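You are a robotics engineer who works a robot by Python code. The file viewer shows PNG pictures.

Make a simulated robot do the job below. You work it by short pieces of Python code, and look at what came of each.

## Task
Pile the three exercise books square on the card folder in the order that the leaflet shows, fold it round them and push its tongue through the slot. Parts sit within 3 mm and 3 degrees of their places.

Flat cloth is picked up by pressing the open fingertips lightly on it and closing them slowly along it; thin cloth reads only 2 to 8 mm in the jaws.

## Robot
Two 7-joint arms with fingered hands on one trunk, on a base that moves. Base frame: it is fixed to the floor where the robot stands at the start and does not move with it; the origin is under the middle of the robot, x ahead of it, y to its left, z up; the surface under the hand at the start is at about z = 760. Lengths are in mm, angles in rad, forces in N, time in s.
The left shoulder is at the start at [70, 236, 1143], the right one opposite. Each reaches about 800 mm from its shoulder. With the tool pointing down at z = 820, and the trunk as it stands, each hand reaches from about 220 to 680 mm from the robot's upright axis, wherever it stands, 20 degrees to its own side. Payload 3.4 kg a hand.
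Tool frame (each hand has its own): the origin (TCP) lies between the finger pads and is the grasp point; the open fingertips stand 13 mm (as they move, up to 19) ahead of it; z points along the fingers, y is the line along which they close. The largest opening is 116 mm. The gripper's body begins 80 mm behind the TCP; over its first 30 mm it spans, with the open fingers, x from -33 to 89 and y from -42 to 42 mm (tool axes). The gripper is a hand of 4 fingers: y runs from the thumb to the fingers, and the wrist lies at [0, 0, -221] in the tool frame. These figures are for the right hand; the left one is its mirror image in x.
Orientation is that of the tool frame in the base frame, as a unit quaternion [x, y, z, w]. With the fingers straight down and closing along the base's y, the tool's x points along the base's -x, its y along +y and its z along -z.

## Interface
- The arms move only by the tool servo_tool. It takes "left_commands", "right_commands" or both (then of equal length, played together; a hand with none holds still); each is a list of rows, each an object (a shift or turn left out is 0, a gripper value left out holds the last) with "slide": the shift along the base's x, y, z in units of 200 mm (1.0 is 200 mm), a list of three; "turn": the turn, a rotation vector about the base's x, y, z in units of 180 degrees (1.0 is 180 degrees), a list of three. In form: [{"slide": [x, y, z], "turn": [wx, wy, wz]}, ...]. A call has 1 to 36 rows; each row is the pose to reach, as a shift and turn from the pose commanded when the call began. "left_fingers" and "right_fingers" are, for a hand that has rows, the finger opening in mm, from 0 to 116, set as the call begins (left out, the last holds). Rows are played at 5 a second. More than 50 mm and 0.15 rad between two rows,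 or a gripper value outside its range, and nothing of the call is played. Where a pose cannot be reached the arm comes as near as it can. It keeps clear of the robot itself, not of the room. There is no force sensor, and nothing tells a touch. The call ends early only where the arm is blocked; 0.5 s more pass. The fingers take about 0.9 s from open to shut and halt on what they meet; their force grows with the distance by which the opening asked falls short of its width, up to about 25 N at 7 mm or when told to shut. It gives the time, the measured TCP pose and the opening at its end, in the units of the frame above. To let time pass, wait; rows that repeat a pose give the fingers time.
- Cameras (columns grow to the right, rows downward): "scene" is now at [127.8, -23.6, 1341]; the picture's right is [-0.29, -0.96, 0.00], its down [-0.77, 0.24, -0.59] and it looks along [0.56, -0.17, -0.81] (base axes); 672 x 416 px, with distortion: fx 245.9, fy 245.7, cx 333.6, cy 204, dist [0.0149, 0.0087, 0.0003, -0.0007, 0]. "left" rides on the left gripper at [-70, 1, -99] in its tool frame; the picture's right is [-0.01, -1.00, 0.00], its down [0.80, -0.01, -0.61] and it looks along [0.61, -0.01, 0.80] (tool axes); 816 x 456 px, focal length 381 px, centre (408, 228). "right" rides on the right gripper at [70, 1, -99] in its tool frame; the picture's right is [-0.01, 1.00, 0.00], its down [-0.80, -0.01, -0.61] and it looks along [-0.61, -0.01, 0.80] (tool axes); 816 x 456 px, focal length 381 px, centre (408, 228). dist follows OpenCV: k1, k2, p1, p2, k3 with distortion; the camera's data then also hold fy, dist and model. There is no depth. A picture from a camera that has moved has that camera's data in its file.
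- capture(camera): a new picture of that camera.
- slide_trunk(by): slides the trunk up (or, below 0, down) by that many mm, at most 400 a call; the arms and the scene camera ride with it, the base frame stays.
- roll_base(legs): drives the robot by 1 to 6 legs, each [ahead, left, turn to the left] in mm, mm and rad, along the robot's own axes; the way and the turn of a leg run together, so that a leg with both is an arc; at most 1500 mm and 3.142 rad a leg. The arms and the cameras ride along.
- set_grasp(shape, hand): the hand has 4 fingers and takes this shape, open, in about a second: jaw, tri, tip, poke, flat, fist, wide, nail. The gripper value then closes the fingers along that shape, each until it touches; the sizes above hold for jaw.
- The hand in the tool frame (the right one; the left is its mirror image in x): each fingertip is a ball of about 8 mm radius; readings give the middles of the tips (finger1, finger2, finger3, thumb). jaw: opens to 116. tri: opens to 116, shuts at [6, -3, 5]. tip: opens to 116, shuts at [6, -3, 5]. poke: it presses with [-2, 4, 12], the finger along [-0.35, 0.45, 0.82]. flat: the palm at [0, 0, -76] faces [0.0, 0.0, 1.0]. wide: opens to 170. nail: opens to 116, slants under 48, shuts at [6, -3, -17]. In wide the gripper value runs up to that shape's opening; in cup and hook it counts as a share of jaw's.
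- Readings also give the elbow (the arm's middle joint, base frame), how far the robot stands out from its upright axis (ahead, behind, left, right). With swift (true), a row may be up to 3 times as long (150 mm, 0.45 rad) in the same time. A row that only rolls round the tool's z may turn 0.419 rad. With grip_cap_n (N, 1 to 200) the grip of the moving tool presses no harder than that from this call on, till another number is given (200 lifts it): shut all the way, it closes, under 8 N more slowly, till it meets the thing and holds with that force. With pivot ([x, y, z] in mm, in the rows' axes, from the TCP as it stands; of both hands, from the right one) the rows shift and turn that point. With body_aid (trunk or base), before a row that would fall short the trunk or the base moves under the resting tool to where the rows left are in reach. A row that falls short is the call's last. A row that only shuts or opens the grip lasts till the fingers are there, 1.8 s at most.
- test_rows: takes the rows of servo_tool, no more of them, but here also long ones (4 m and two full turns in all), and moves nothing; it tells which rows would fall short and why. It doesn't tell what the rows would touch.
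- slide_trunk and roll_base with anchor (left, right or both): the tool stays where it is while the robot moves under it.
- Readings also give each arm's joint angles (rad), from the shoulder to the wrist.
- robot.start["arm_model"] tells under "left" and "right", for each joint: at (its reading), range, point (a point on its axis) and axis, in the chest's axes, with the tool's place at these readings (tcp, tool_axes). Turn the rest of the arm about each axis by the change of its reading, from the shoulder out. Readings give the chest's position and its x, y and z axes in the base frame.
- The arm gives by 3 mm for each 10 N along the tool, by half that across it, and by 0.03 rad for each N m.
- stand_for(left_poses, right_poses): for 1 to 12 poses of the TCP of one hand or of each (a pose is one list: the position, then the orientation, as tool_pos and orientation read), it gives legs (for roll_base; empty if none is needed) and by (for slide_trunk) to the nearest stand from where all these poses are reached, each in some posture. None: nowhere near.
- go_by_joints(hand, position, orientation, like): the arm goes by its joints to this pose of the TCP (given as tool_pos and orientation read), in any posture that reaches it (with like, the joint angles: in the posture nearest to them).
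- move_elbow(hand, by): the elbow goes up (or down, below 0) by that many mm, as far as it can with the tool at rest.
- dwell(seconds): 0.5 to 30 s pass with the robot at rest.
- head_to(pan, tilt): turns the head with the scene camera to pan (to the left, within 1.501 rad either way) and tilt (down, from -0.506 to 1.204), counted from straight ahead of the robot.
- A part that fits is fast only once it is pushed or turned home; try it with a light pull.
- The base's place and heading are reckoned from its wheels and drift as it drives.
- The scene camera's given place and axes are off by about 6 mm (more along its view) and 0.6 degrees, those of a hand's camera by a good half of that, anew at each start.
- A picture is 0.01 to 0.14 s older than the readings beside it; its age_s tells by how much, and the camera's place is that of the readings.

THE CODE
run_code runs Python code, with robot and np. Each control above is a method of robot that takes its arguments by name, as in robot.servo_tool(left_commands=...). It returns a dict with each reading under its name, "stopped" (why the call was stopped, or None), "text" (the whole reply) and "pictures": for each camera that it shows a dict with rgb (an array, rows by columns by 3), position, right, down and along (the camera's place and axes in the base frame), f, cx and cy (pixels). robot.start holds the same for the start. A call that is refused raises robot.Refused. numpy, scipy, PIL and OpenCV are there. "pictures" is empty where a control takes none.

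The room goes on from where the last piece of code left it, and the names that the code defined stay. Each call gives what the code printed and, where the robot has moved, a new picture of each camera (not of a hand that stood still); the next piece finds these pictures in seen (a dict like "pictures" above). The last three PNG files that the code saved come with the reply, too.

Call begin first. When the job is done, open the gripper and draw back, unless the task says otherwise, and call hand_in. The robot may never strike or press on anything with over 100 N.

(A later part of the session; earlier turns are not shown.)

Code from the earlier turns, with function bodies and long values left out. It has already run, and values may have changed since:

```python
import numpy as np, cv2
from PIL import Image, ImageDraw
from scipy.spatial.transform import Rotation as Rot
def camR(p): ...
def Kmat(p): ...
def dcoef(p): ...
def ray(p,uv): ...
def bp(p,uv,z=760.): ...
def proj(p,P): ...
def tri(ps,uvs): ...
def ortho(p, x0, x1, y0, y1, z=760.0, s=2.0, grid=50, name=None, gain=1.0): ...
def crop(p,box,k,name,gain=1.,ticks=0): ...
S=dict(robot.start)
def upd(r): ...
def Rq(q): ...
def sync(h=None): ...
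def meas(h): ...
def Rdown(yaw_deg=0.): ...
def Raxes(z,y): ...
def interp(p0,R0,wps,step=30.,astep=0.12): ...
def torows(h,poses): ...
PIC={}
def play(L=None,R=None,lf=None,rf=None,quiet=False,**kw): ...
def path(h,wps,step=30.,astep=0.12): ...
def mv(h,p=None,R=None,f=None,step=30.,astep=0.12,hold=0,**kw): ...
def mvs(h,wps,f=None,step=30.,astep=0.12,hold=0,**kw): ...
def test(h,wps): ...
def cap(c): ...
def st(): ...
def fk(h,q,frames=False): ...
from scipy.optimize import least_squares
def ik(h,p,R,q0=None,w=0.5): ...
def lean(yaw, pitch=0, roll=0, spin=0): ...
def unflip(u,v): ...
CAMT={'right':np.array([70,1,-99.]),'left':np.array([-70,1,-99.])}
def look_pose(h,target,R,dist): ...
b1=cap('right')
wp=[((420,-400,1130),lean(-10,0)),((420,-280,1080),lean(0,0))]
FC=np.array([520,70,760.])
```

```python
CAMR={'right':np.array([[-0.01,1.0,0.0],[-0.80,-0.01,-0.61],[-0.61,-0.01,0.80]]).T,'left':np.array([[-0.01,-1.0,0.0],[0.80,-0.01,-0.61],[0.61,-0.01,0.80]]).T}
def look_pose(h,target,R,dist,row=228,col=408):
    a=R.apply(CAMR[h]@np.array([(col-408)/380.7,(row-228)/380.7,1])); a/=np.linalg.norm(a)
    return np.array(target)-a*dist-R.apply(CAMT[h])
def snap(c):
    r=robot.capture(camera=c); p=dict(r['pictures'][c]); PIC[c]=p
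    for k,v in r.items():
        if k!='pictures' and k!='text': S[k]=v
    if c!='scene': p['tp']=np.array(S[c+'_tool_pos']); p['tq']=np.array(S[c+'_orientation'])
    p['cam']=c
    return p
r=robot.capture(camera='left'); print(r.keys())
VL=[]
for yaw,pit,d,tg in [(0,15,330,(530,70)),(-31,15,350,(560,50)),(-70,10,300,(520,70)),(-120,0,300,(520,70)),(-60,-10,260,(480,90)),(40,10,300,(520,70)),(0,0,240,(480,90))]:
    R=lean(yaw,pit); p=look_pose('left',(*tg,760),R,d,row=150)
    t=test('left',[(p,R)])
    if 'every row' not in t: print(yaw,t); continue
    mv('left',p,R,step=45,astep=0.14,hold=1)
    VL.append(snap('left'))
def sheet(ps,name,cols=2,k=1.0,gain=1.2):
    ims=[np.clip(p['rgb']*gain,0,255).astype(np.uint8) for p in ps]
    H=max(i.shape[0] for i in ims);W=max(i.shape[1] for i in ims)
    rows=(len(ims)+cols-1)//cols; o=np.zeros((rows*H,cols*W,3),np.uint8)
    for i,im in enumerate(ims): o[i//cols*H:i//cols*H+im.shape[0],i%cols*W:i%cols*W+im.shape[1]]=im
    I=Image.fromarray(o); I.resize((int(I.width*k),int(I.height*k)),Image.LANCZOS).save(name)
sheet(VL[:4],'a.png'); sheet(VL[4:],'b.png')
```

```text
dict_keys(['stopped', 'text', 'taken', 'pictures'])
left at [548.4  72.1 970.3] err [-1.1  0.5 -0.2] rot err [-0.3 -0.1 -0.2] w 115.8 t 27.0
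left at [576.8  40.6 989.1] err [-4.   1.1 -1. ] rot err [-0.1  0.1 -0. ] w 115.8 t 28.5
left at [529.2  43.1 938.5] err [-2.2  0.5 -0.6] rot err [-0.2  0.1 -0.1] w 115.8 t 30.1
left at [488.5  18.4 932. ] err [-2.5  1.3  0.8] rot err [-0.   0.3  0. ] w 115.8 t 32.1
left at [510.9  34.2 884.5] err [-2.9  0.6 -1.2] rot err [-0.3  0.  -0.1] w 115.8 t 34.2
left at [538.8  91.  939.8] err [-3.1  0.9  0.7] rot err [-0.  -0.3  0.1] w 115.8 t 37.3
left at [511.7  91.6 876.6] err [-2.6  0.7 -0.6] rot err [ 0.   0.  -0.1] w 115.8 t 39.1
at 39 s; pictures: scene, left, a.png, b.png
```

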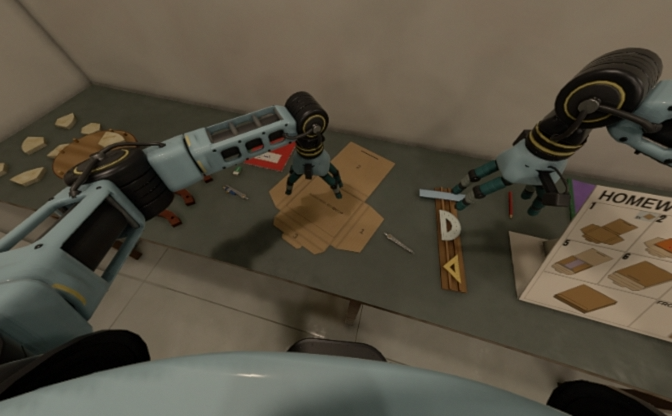

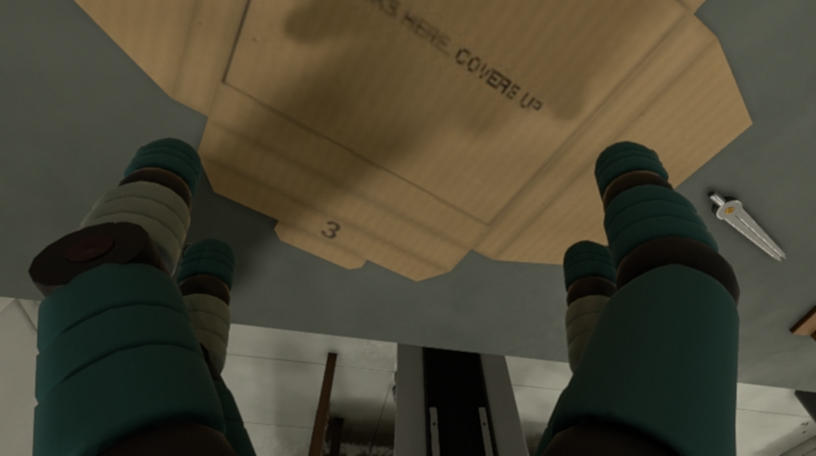

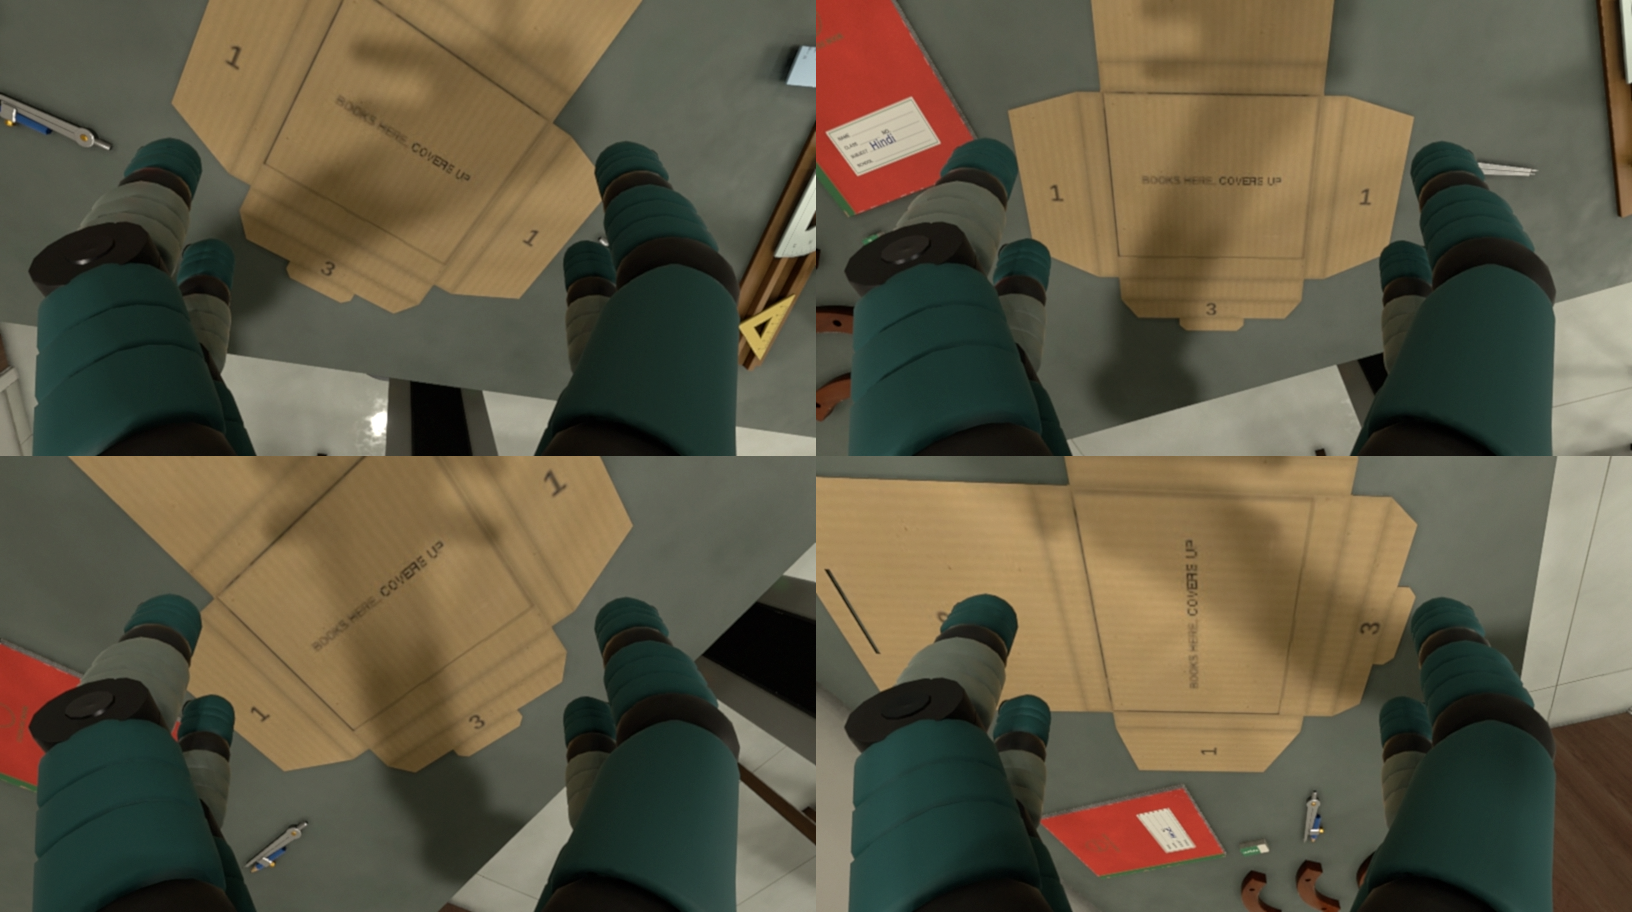

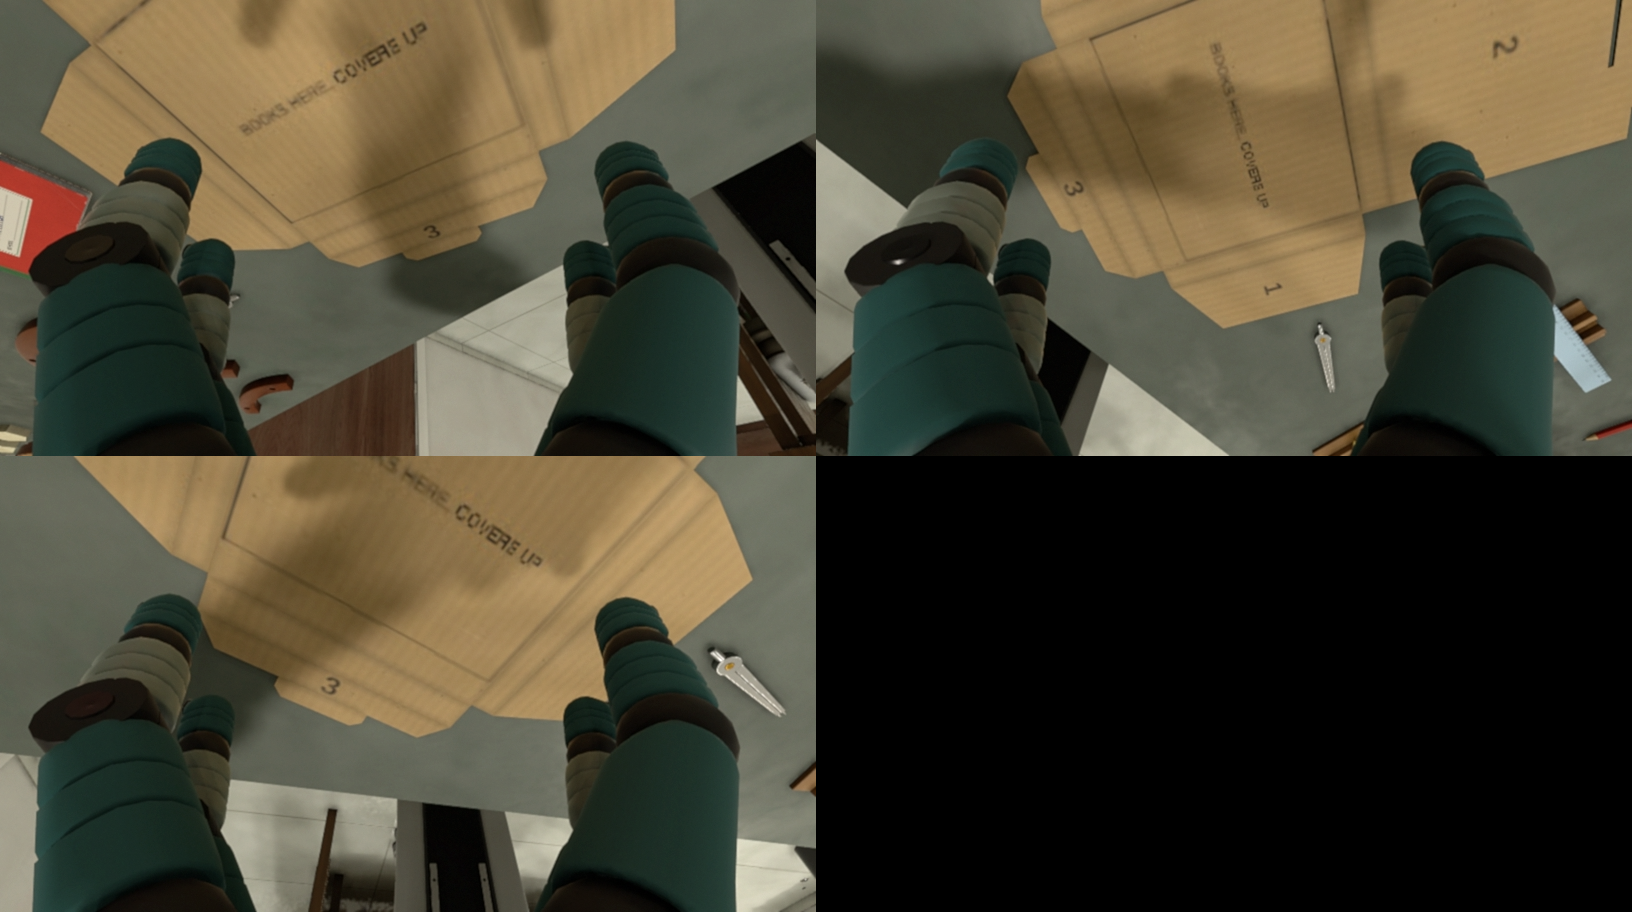

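```python
mv('left',(500,360,980),lean(0,0),step=45)
VR=[]
for yaw,pit,d,tg in [(20,-20,320,(520,60)),(-31,-20,350,(560,50)),(-31,-20,280,(660,-20)),(70,-10,300,(520,70)),(120,0,300,(520,70)),(60,-20,240,(480,70)),(-20,-10,240,(480,90))]:
    R=lean(yaw,pit); p=look_pose('right',(*tg,760),R,d,row=150)
    t=test('right',[(p,R)])
    if 'every row' not in t: print(yaw,t); continue
    mv('right',p,R,step=45,astep=0.14,hold=1)
    VR.append(snap('right'))
sheet(VR[:4],'a.png')
if len(VR)>4: sheet(VR[4:],'b.png')
st()
```

```text
left at [499.  363.4 981. ] err [-1.   3.4  1. ] rot err [-0.1  0.  -0.1] w 115.8 t 41.8
20 right hand would fall short: row 2 (row 2: joint 2 at its end (1 is at the shoulder); short by 34.0 mm and 0.052 rad; no clear posture reaches the last pose from here; it does with the base 100.0 mm ahead and 0.0 to the left; it does with the tool turned by [0.454, -0.227, -0.122] rad about the base axes; with body_aid the robot looks for a place from which the rows are in reach)
right fingertips at the last pose, as now bent (base frame): [[478.0, 116.0, 963.0], [511.0, 128.0, 950.0], [556.0, 4.0, 950.0], [523.0, -8.0, 963.0]]
-31 right hand would fall short: row 2 (row 2: the arm is stretched; short by 33.0 mm and 0.052 rad; no clear posture reaches the last pose from here; it does with the base 100.0 mm ahead and 0.0 to the left; it does with the tool turned by [0.419, -0.262, -0.175] rad about the base axes; with body_aid the robot looks for a place from which the rows are in reach)
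right fingertips at the last pose, as now bent (base frame): [[575.0, 119.0, 993.0], [605.0, 100.0, 980.0], [537.0, -13.0, 980.0], [507.0, 6.0, 993.0]]
-31 right hand would fall short: row 2 (row 2: the arm is stretched; short by 111.0 mm and 0.192 rad; no clear posture reaches the last pose from here; it does with the base 200.0 mm ahead and 0.0 to the left; with body_aid the robot looks for a place from which the rows are in reach)
right fingertips at the last pose, as now bent (base frame): [[680.0, 45.0, 923.0], [711.0, 26.0, 910.0], [643.0, -87.0, 910.0], [612.0, -69.0, 923.0]]
right at [509.1  42.  940.2] err [ 0.5 -0.6  1.1] rot err [-0.  -0.4  0.1] w 115.8 t 44.9
right at [548.1  16.2 931.3] err [-0.9 -0.9  0.1] rot err [ 0.1  0.2 -0. ] w 115.8 t 46.9
60 right hand would fall short: row 2 (row 2: joint 2 at its end (1 is at the shoulder); short by 26.0 mm and 0.279 rad; no clear posture reaches the last pose from here; it does with the base 100.0 mm ahead and 0.0 to the left; it does with the tool turned by [0.454, -0.262, 0.0] rad about the base axes; with body_aid the robot looks for a place from which the rows are in reach)
right fingertips at the last pose, as now bent (base frame): [[415.0, 92.0, 883.0], [433.0, 123.0, 870.0], [548.0, 57.0, 870.0], [530.0, 26.0, 883.0]]
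right at [467.8  94.4 880.5] err [ 0.1 -1.  -0.8] rot err [-0.3 -0.1  0. ] w 115.8 t 51.1
left_tool_pos [498.8, 363.9, 981.0]
left_orientation [0.001, 1.0, -0.001, 0.0]
left_gripper_width 115.8
left_joint angles [1.283, 1.112, -1.169, 1.604, -1.695, 1.714, -1.114]
left_elbow [211.3, 469.5, 1159.4]
right_tool_pos [467.8, 94.4, 880.5]
right_orientation [0.173, 0.981, 0.013, -0.085]
right_gripper_width 115.8
right_joint angles [1.344, -0.131, -1.546, 0.932, -1.616, 1.508, 2.978]
right_elbow [331.3, -171.7, 1133.8]
robot x, y, heading [1.4, -1.0, -0.001]
chest position [4.4, 2.1, 1193.4]
trunk travel left (down, up) [-703.0, 237.0]
stands out [593.0, 263.0, 540.0, 293.0]
time 51.1
at 51 s; pictures: scene, right, left, a.png
```

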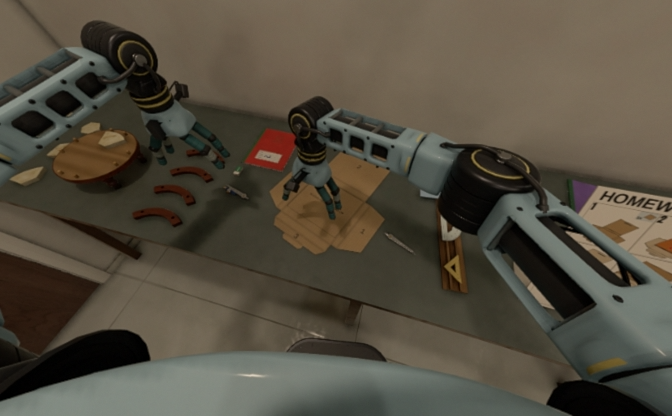

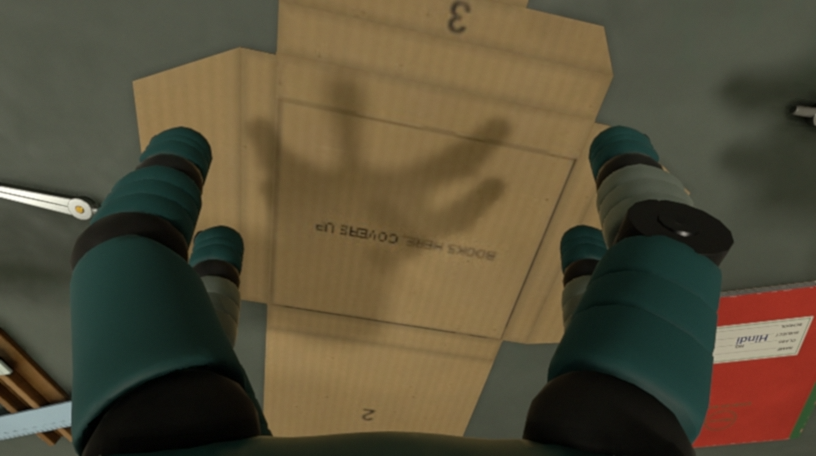

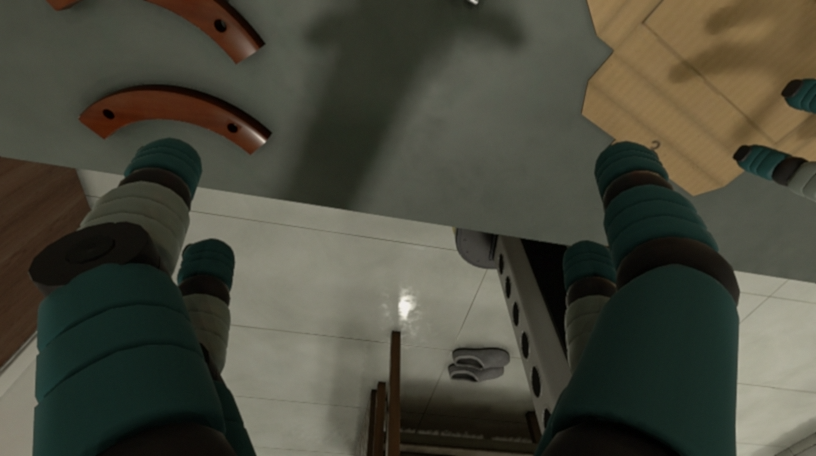

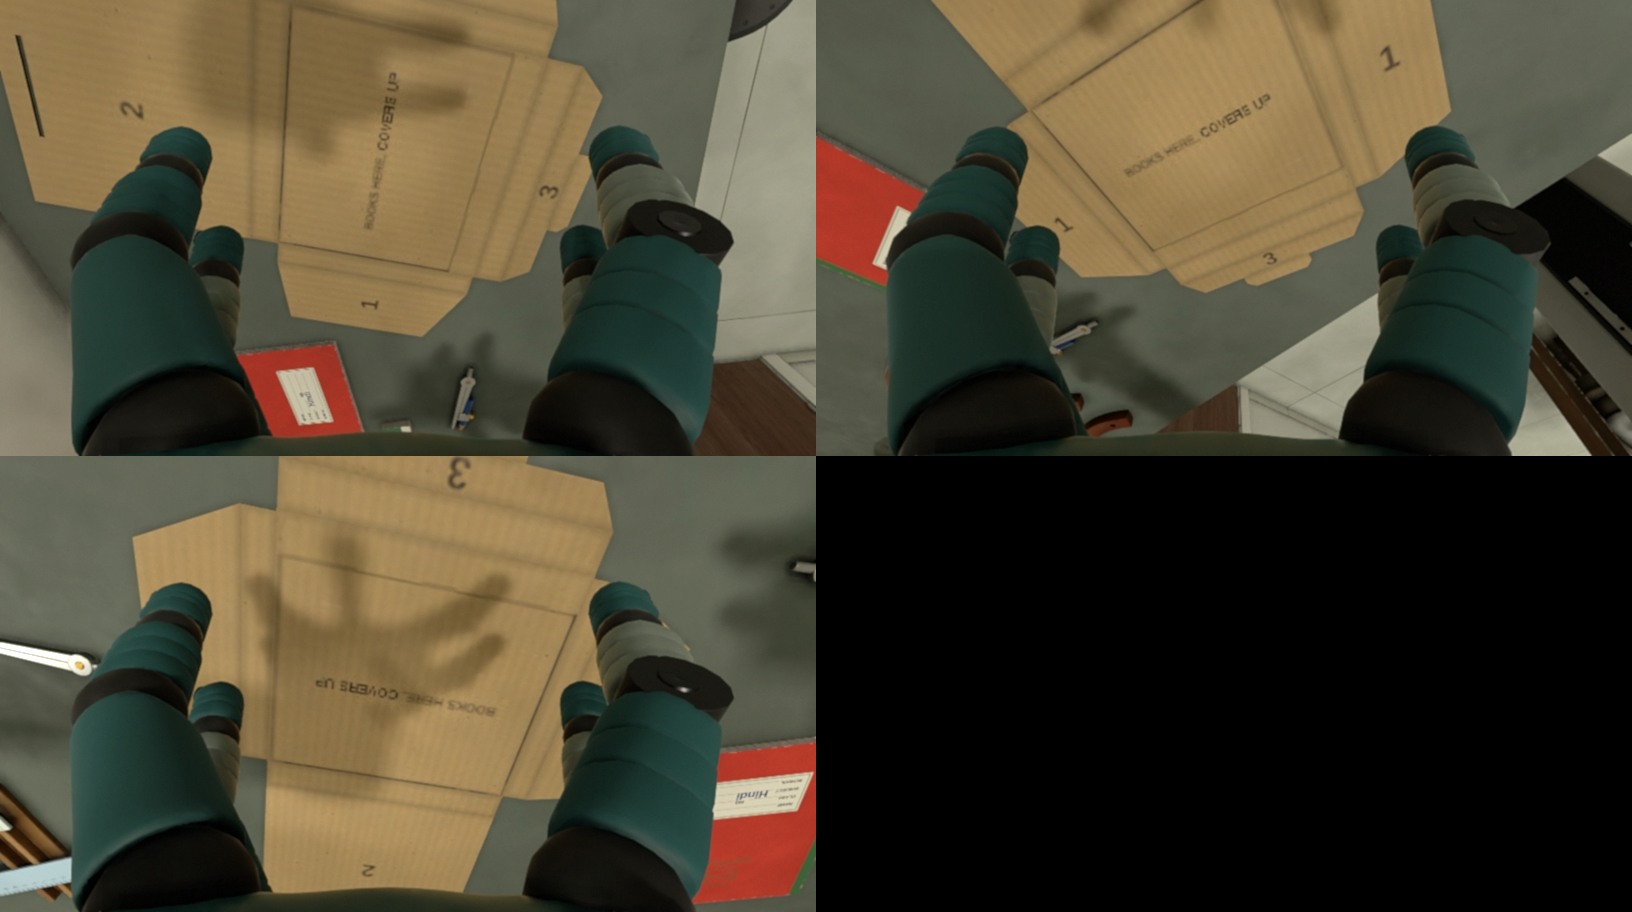

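```python
for yaw,pit,d,tg,row in [(-20,0,330,(520,40),150),(20,0,330,(560,20),150),(-20,10,260,(620,0),150),(30,10,240,(560,20),150)]:
    R=lean(yaw,pit); p=look_pose('right',(*tg,760),R,d,row=row)
    t=test('right',[(p,R)])
    if 'every row' not in t: print(yaw,t); continue
    mv('right',p,R,step=45,astep=0.14,hold=1)
    VR.append(snap('right'))
sheet(VR[3:],'a.png')
ortho(VL[1],330,830,-170,330,z=760,s=2.4,name='b.png',gain=1.2);
```

```text
right at [451.5  66.4 957.5] err [-0.1 -0.1 -0.7] rot err [ 0.   0.1 -0. ] w 115.8 t 52.8
right at [489.5  -4.3 958.1] err [-1.  -0.7 -0.1] rot err [-0.3 -0.1  0. ] w 115.8 t 54.4
right at [557.9  22.4 887.2] err [-0.7 -1.   1.5] rot err [-0.2  0.1 -0.2] w 115.8 t 56.4
right at [511.6  -7.3 868.5] err [-1.1 -1.  -0.9] rot err [-0.2 -0.1  0.3] w 115.8 t 58.4
at 58 s; pictures: scene, right, a.png, b.png
```

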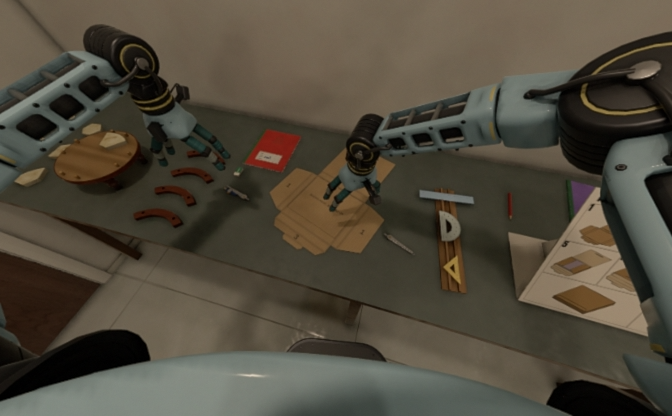

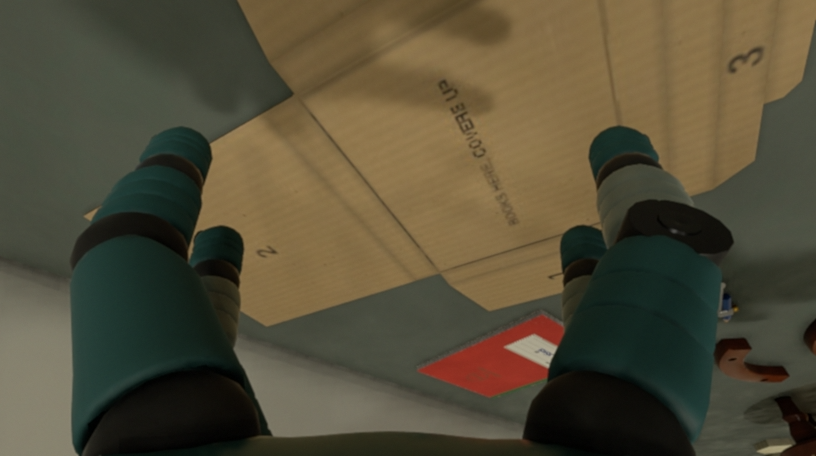

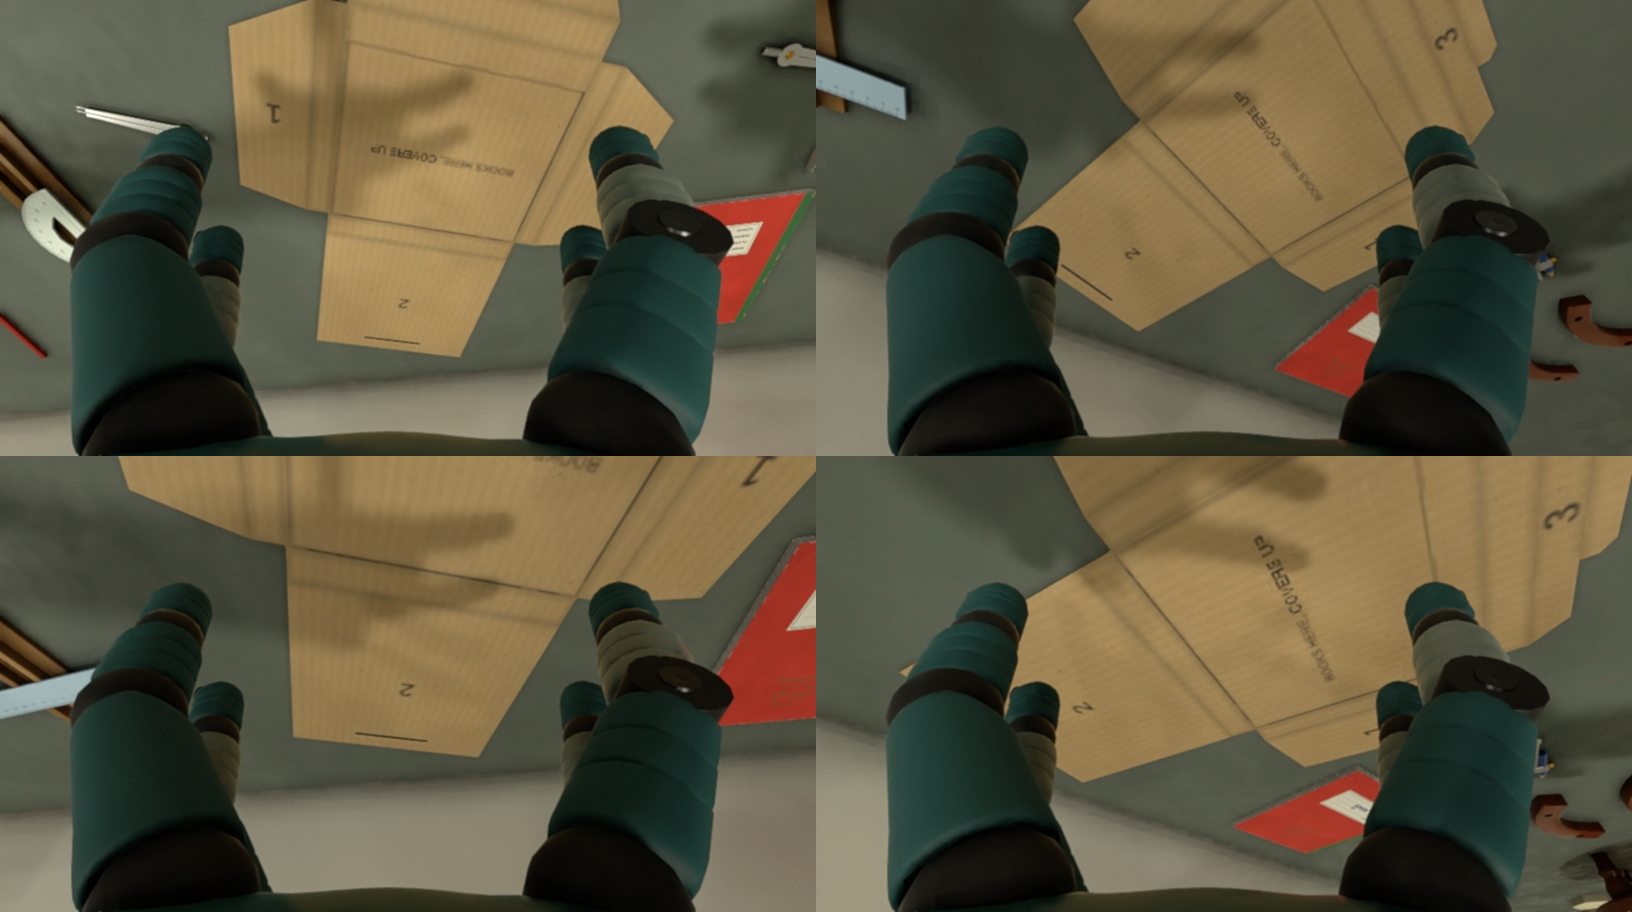

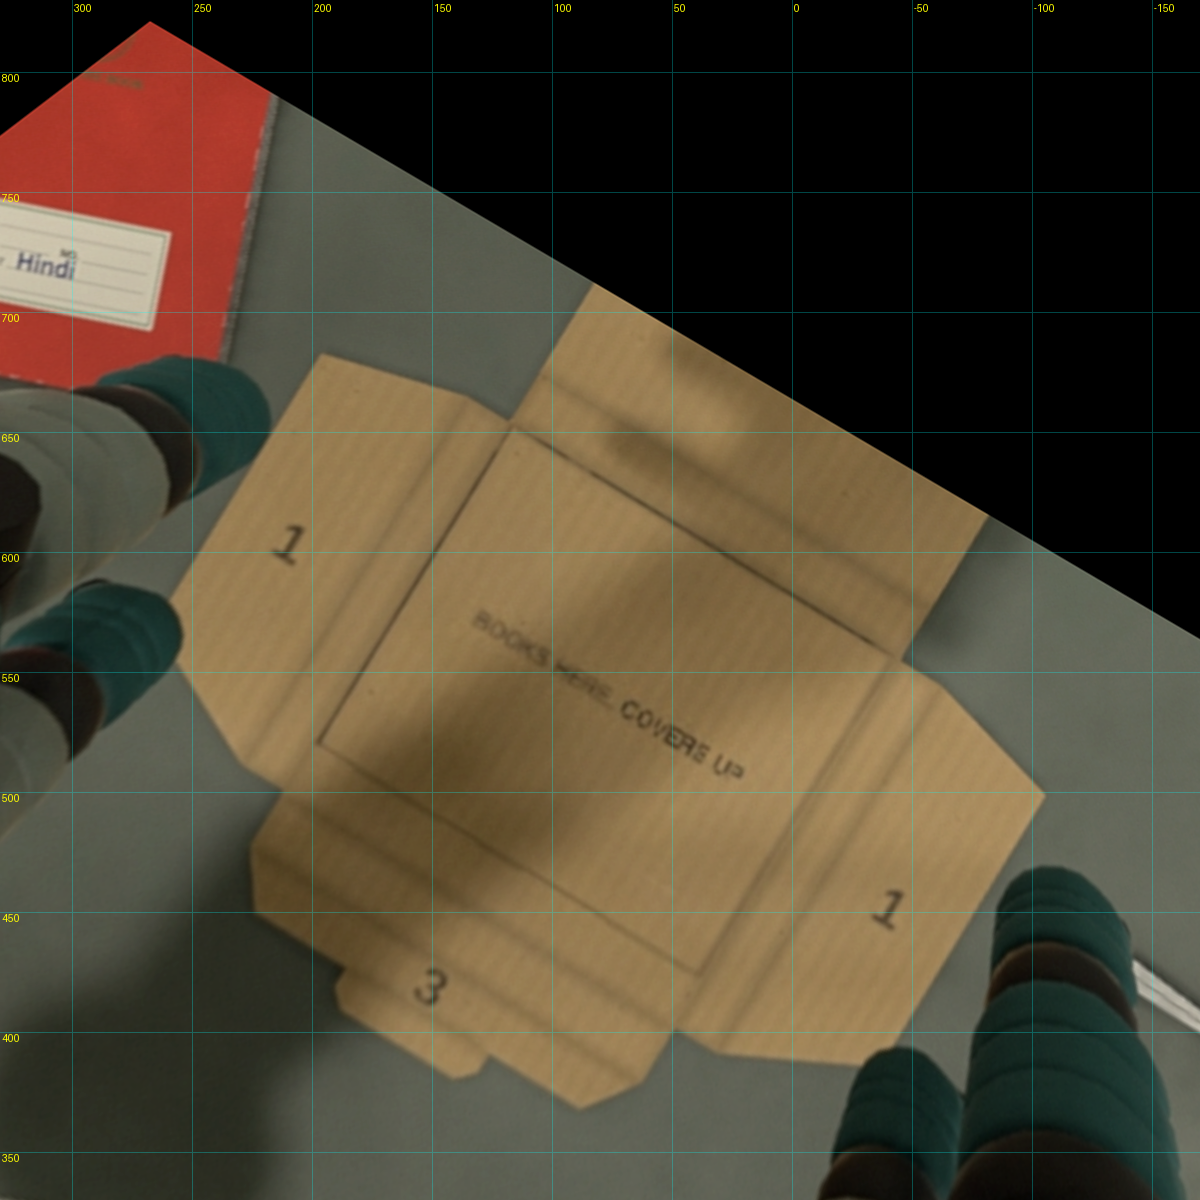

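```python
from scipy.ndimage import map_coordinates, gaussian_filter
V0=np.array([(654.6,117),(665,135),(683,196),(571,265),(512,230),(500.4,212),(478,225.4),(449.6,223.8),(426.7,186),(418,190.4),(409,188),(380.4,140.4),(383,131),(390.8,126),(368,88),(379.6,63),(401,49),(391,30),(386,-37),(498,-105.8),(545,-63),(555.4,-46),(728,-150),(826,12)],float)
V0=np.c_[V0,np.full(len(V0),760.)]
CAL={'left':np.zeros(6),'right':np.zeros(6),'scene':np.zeros(6)}
def corr(p,x=None,extra=None):
    # correction in camera frame: x[:3] mm, x[3:] rad
    x=CAL[p['cam']] if x is None else x
    if extra is not None: x=x+extra
    raw=p.get('raw',p)
    Rc=camR(raw); U,_,Vt=np.linalg.svd(Rc); Rc=U@Vt
    Rn=Rc@Rot.from_rotvec(x[3:6]).as_matrix()
    q=dict(p); q['raw']=raw; q['position']=np.array(raw['position'])+Rc@x[:3]; q['right'],q['down'],q['along']=Rn.T
    return q
def cardscore(p):
    a=p['rgb'].astype(float)+4
    return (a[...,0]-a[...,2])/(a.sum(2))
# finger mask from constant pixels
def fmask(ps):
    m=np.zeros(ps[0]['rgb'].shape[:2])
    for p in ps:
        a=p['rgb'].astype(float); m+=((a[...,1]-a[...,0]>8)|(a.sum(2)<90))
    m=(m>=len(ps)*0.7).astype(np.uint8)
    m=cv2.morphologyEx(m,cv2.MORPH_CLOSE,np.ones((61,15),np.uint8))
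    return cv2.dilate(m,np.ones((21,21),np.uint8))
FM={'left':fmask(VL),'right':fmask(VR)}
def edge_obs(p,V,edges,sc,rng=8,sp=6,inside_hi=True,mask=None,thr=0.04,lum=None):
    out=[]
    cen=proj(p,V.mean(0))
    for (i,j) in edges:
        a,b=proj(p,V[i]),proj(p,V[j])
        if a[0]<-5000 or b[0]<-5000: continue
        L=np.linalg.norm(b-a); 
        if L<10: continue
        t=(b-a)/L; nrm=np.array([-t[1],t[0]])
        for s in np.arange(4,L-3.9,sp):
            c=a+t*s
            if not(rng+2<c[0]<sc.shape[1]-rng-2 and rng+2<c[1]<sc.shape[0]-rng-2): continue
            if mask is not None and mask[int(c[1]),int(c[0])]: continue
            ds=np.arange(-rng,rng+.01,.25); pts=c+ds[:,None]*nrm
            pr=np.mean([map_coordinates(sc,[pts[:,1]+o*t[1],pts[:,0]+o*t[0]],order=1) for o in(-2,-1,0,1,2)],0)
            g=np.abs(np.convolve(pr,np.r_[np.ones(6),0,-np.ones(6)]/6,'same')); g[:7]=0;g[-7:]=0
            k=np.argmax(g)
            if g[k]<thr: continue
            if lum is not None:
                pr=np.mean([map_coordinates(lum,[pts[:,1]+o*t[1],pts[:,0]+o*t[0]],order=1) for o in(-2,-1,0,1,2)],0)
                g=np.abs(np.convolve(pr,np.r_[np.ones(4),0,-np.ones(4)]/4,'same')); g[:max(5,k-7)]=0;g[min(len(g)-5,k+8):]=0
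                k=np.argmax(g)
            lo,hi=max(k-5,0),min(k+6,len(g)); w=np.clip(g[lo:hi]-0.6*g[k],0,None)
            if w.sum()<=0: continue
            d=(ds[lo:hi]*w).sum()/w.sum()
            out.append((i,j,*(c+d*nrm)))
    return np.array(out).reshape(-1,4)
def edge_res(p,V,ob):
    uv=proj(p,V); a=uv[ob[:,0].astype(int)];b=uv[ob[:,1].astype(int)]
    t=b-a;t/=np.linalg.norm(t,axis=1,keepdims=True)
    d=ob[:,2:]-a
    return d[:,0]*t[:,1]-d[:,1]*t[:,0]
EDG=[(i,(i+1)%24) for i in range(24)]
views=VL+VR
SC=[gaussian_filter(cardscore(p),0.7) for p in views]
LUM=[p['rgb'][...,0].astype(float) for p in views]
V=V0.copy(); ex=np.zeros((len(views),6))
for it,rng in enumerate([14,10,6,5]):
    obs=[edge_obs(corr(p,None,ex[k]),V,EDG,SC[k],rng=rng,mask=FM[p['cam']],lum=LUM[k]) for k,p in enumerate(views)]
    def unpack(x): return x[:6],x[6:12],np.c_[x[13:13+48].reshape(24,2),np.full(24,x[12])],x[61:].reshape(-1,6)
    def f(x):
        cl,cr,Vv,e=unpack(x); res=[]
        for k,p in enumerate(views):
            res.append(edge_res(corr(p,cl if p['cam']=='left' else cr,e[k]),Vv,obs[k])*0.7)
        pri=np.r_[cl[:3]/4,cl[3:]/0.007,cr[:3]/4,cr[3:]/0.007,(e[:,:3]/0.5).ravel(),(e[:,3:]/0.0015).ravel(),((Vv-V0)[:,:2]/20).ravel()]
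        r_=np.concatenate(res); r_=np.sign(r_)*np.sqrt(2*(np.sqrt(1+r_**2*4)-1))/2*1.0
        return np.r_[r_,pri]
    x0=np.r_[CAL['left'],CAL['right'],V[0,2],V[:,:2].ravel(),ex.ravel()]
    sc_=np.r_[[1,1,1,.003,.003,.003]*2,np.ones(49),[1,1,1,.003,.003,.003]*len(views)]
    s=least_squares(f,x0,x_scale=sc_,max_nfev=15)
    CAL['left'],CAL['right'],V,ex=unpack(s.x)
    print(it,CAL['left'],CAL['right'],V[0,2],[round(float(np.median(np.abs(edge_res(corr(p,None,ex[k]),V,obs[k])))),2) for k,p in enumerate(views)],[len(o) for o in obs])
print(V); print(ex*[1,1,1,1000,1000,1000])
```

```text
0 [ 5.174 -4.156  2.121  0.003 -0.003 -0.001] [ 0.386  0.36  -2.055 -0.001  0.009 -0.005] 760.6573189462814 [0.11, 0.17, 0.15, 0.29, 0.16, 0.14, 0.13, 0.15, 0.15, 0.16, 0.12, 0.13, 0.15, 0.14] [119, 127, 121, 136, 116, 114, 115, 99, 95, 77, 112, 97, 131, 89]
1 [ 3.625 -4.331  2.106  0.002  0.002  0.002] [ 1.223  0.708 -2.697 -0.001  0.006 -0.004] 760.9933505782996 [0.06, 0.11, 0.06, 0.09, 0.08, 0.08, 0.09, 0.07, 0.09, 0.07, 0.08, 0.06, 0.06, 0.12] [122, 126, 125, 150, 121, 131, 121, 110, 97, 103, 139, 119, 151, 107]
2 [ 3.589 -4.348  2.09   0.002  0.002  0.002] [ 1.203  0.696 -2.709 -0.001  0.006 -0.004] 760.9669443800321 [0.06, 0.1, 0.06, 0.1, 0.08, 0.08, 0.09, 0.08, 0.1, 0.07, 0.08, 0.07, 0.05, 0.12] [124, 127, 127, 153, 125, 129, 123, 111, 99, 108, 143, 121, 154, 113]
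3 [ 3.573 -4.35   2.085  0.002  0.002  0.002] [ 1.198  0.703 -2.711 -0.001  0.006 -0.004] 760.967945985279 [0.06, 0.1, 0.06, 0.1, 0.08, 0.08, 0.09, 0.08, 0.1, 0.07, 0.08, 0.07, 0.05, 0.11] [126, 129, 128, 153, 126, 131, 123, 112, 98, 108, 143, 121, 154, 114]
[[ 654.219  109.951  760.968]
 [ 664.993  127.5    760.968]
 [ 682.846  187.284  760.968]
 [ 570.832  255.738  760.968]
 [ 514.     220.223  760.968]
 [ 503.216  202.616  760.968]
 [ 480.215  216.523  760.968]
 [ 452.965  214.652  760.968]
 [ 430.233  177.295  760.968]
 [ 422.213  181.976  760.968]
 [ 412.698  179.59   760.968]
 [ 386.446  136.677  760.968]
 [ 382.733  129.769  760.968]
 [ 393.267  116.776  760.968]
 [ 371.457   81.354  760.968]
 [ 381.987   56.101  760.968]
 [ 404.81    42.055  760.968]
 [ 394.203   24.623  760.968]
 [ 388.422  -42.396  760.968]
 [ 500.479 -111.153  760.968]
 [ 545.339  -68.195  760.968]
 [ 556.126  -50.769  760.968]
 [ 727.459 -155.592  760.968]
 [ 826.209    5.508  760.968]]
[[ 0.109  0.025 -0.161  0.081  0.412 -0.359]
 [ 0.321  0.116 -0.41  -0.363  1.286 -0.139]
 [ 0.406  0.135 -0.016 -0.724  1.14   0.965]
 [-0.169 -0.508 -0.044  1.138 -0.41   0.1  ]
 [-0.425  0.422 -0.708 -0.203 -1.289 -0.423]
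 [-0.068 -0.275  0.387  0.834 -0.246 -0.032]
 [-0.118  0.016  0.984 -0.665 -0.804  0.003]
 [-0.312  0.033  0.339  0.084 -1.149  0.358]
 [-0.126 -0.22   0.223  0.119 -0.817  0.738]
 [ 0.096 -0.108 -0.567  0.232  0.359 -0.519]
 [ 0.413 -0.103  0.085  0.123  1.438 -0.189]
 [ 0.125  0.181  0.19  -0.549  0.411 -0.213]
 [ 0.155 -0.155  0.056  0.227  0.27   0.268]
 [-0.332  0.383 -0.368 -0.283 -0.216 -0.638]]
at 58 s; pictures: none, as the robot has not moved
```

```python
FO=V[[0,5,16,21]].mean(0); d=(V[23]-V[5])+(V[22]-V[16]); FA=np.arctan2(d[1],d[0]); print(FO,np.degrees(FA))
def Rz2(a): return np.array([[np.cos(a),-np.sin(a),0],[np.sin(a),np.cos(a),0],[0,0,1]])
VF=(V-FO)@Rz2(FA); print(np.round(VF[:,:2],1))
# per-vertex z
cv_=[corr(p,None,ex[k]) for k,p in enumerate(views)]
def f(x):
    Vv=x.reshape(24,3); return np.r_[np.concatenate([edge_res(p,Vv,o) for p,o in zip(cv_,obs)]),(Vv-V).ravel()/10]
s=least_squares(f,V.ravel(),loss='soft_l1',f_scale=0.3); print(np.round(s.x.reshape(24,3)[:,2]-761,1))
def orthoF(p,O,A,u0,u1,v0,v1,z=0,s=2.,grid=20,name=None,gain=1.2,mask=False,lines=None):
    H=int((u1-u0)*s);W=int((v1-v0)*s)
    U,Vv=np.meshgrid(u1-(np.arange(H)+.5)/s,v1-(np.arange(W)+.5)/s,indexing='ij')
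    Pw=np.c_[U.ravel(),Vv.ravel(),np.full(U.size,z)]@Rz2(A).T+O
    ps=p if isinstance(p,list) else [p]; st_=[]
    for q in ps:
        uv=proj(q,Pw).astype(np.float32); mx,my=uv[:,0].reshape(H,W),uv[:,1].reshape(H,W)
        im=cv2.remap(q['rgb'],mx,my,cv2.INTER_CUBIC).astype(np.float32)
        if len(ps)>1:
            m=cv2.remap((1-FM[q['cam']]).astype(np.uint8),mx,my,cv2.INTER_NEAREST); im[m==0]=np.nan
        st_.append(im)
    import warnings
    with warnings.catch_warnings():
        warnings.simplefilter('ignore'); im=np.nan_to_num(np.nanmedian(st_,0)) if len(ps)>1 else st_[0]
    im=np.clip(im*gain,0,255).astype(np.uint8)
    I=Image.fromarray(im).convert('RGBA');Ov=Image.new('RGBA',I.size,(0,0,0,0));d=ImageDraw.Draw(Ov)
    if grid:
        for x in np.arange(np.ceil(u0/grid)*grid,u1,grid):
            r=(u1-x)*s; d.line([0,r,W,r],fill=(0,255,255,45)); d.text((2,r),str(int(x)),fill=(255,255,0,255))
        for y in np.arange(np.ceil(v0/grid)*grid,v1,grid):
            c=(v1-y)*s; d.line([c,0,c,H],fill=(0,255,255,45)); d.text((c+2,2),str(int(y)),fill=(255,255,0,255))
    for L in (lines or []):
        d.line([((v1-b)*s,(u1-a)*s) for a,b in L],fill=(255,255,255,160))
    im=np.array(Image.alpha_composite(I,Ov).convert('RGB'))
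    if name: Image.fromarray(im).save(name)
    return im
orthoF(cv_,FO,FA,-180,310,-200,200,s=2.8,name='a.png');
```

```text
[529.593  75.963 760.968] -31.442236874388485
[[  88.6   94. ]
 [  88.6  114.6]
 [  72.7  174.9]
 [ -58.6  174.9]
 [ -88.6  114.9]
 [ -88.6   94.3]
 [-115.4   94.2]
 [-137.7   78.4]
 [-137.6   34.6]
 [-146.9   34.4]
 [-153.8   27.4]
 [-153.8  -22.9]
 [-153.4  -30.7]
 [-137.6  -36.3]
 [-137.7  -77.9]
 [-115.6  -93.9]
 [ -88.8  -94. ]
 [ -88.7 -114.4]
 [ -58.7 -174.6]
 [  72.8 -174.8]
 [  88.6 -114.8]
 [  88.7  -94.3]
 [ 289.6  -94.3]
 [ 289.8   94.6]]
[-0.2  0.2  0.2  0.  -0.1 -0.2 -0.2  0.2  0.  -0.8  0.   0.  -1.1 -0.2
 -0.2 -0.1 -0.3 -0.1  0.1  0.2 -0.2 -0.2  0.3 -0.2]
at 58 s; pictures: a.png
```

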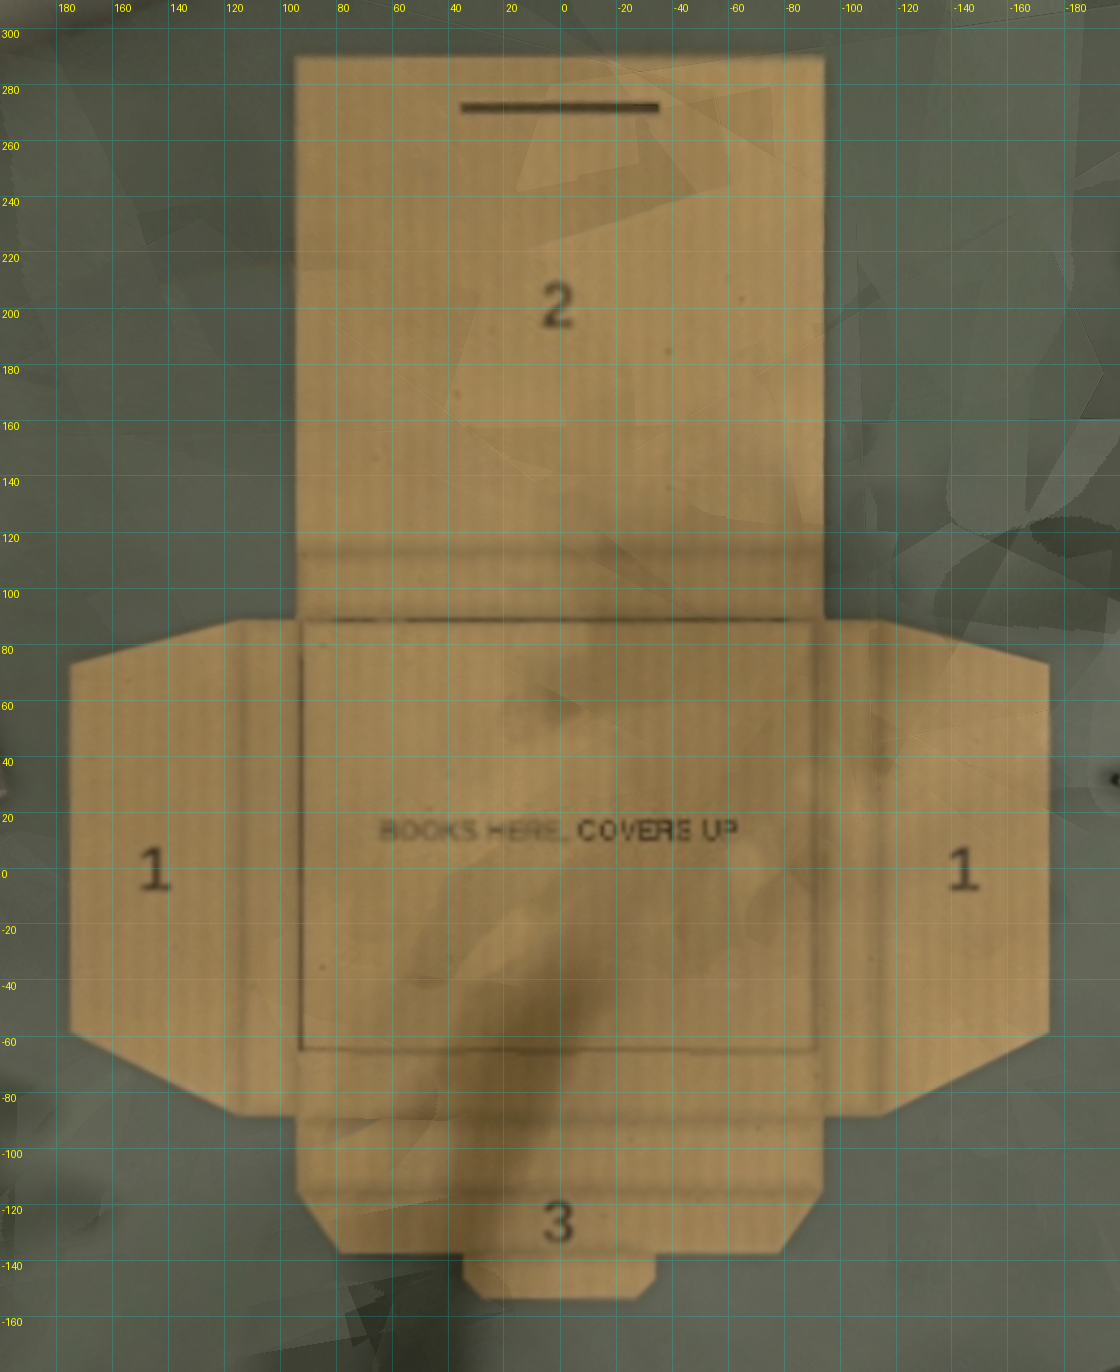

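```python
mv('right',(420,-200,950),lean(0,0),step=45)
VB=[]
for yaw,pit,d,tg in [(-100,10,260,(730,290)),(-130,20,260,(730,290)),(-60,25,240,(700,280))]:
    for pit2 in (pit,pit+15,pit+30):
        R=lean(0,pit2,0,yaw); p=look_pose('left',(*tg,765),R,d,row=150)
        t=test('left',[(p,R)])
        if 'every row' in t: break
    else: print(yaw,t); continue
    print(yaw,pit2,p)
    mv('left',p,R,step=45,astep=0.14,hold=1)
    VB.append(corr(snap('left')))
sheet(VB,'a.png')
```

```text
right at [ 419.3 -202.9  948.9] err [-0.7 -2.9 -1.1] rot err [-0.  -0.1  0.2] w 115.8 t 60.1
-100 25 [667.017 247.538 884.786]
left at [663.5 249.7 884.4] err [-3.5  2.2 -0.4] rot err [0.2 0.1 0.1] w 115.8 t 63.4
-130 35 [630.49  256.456 860.348]
left at [627.8 257.2 859.7] err [-2.7  0.7 -0.6] rot err [-0.  -0.   0.1] w 115.8 t 64.7
-60 25 [666.678 250.767 878.741]
left at [665.  252.  878.1] err [-1.7  1.2 -0.6] rot err [-0.2  0.2 -0.2] w 115.8 t 67.1
at 67 s; pictures: scene, right, left, a.png
```

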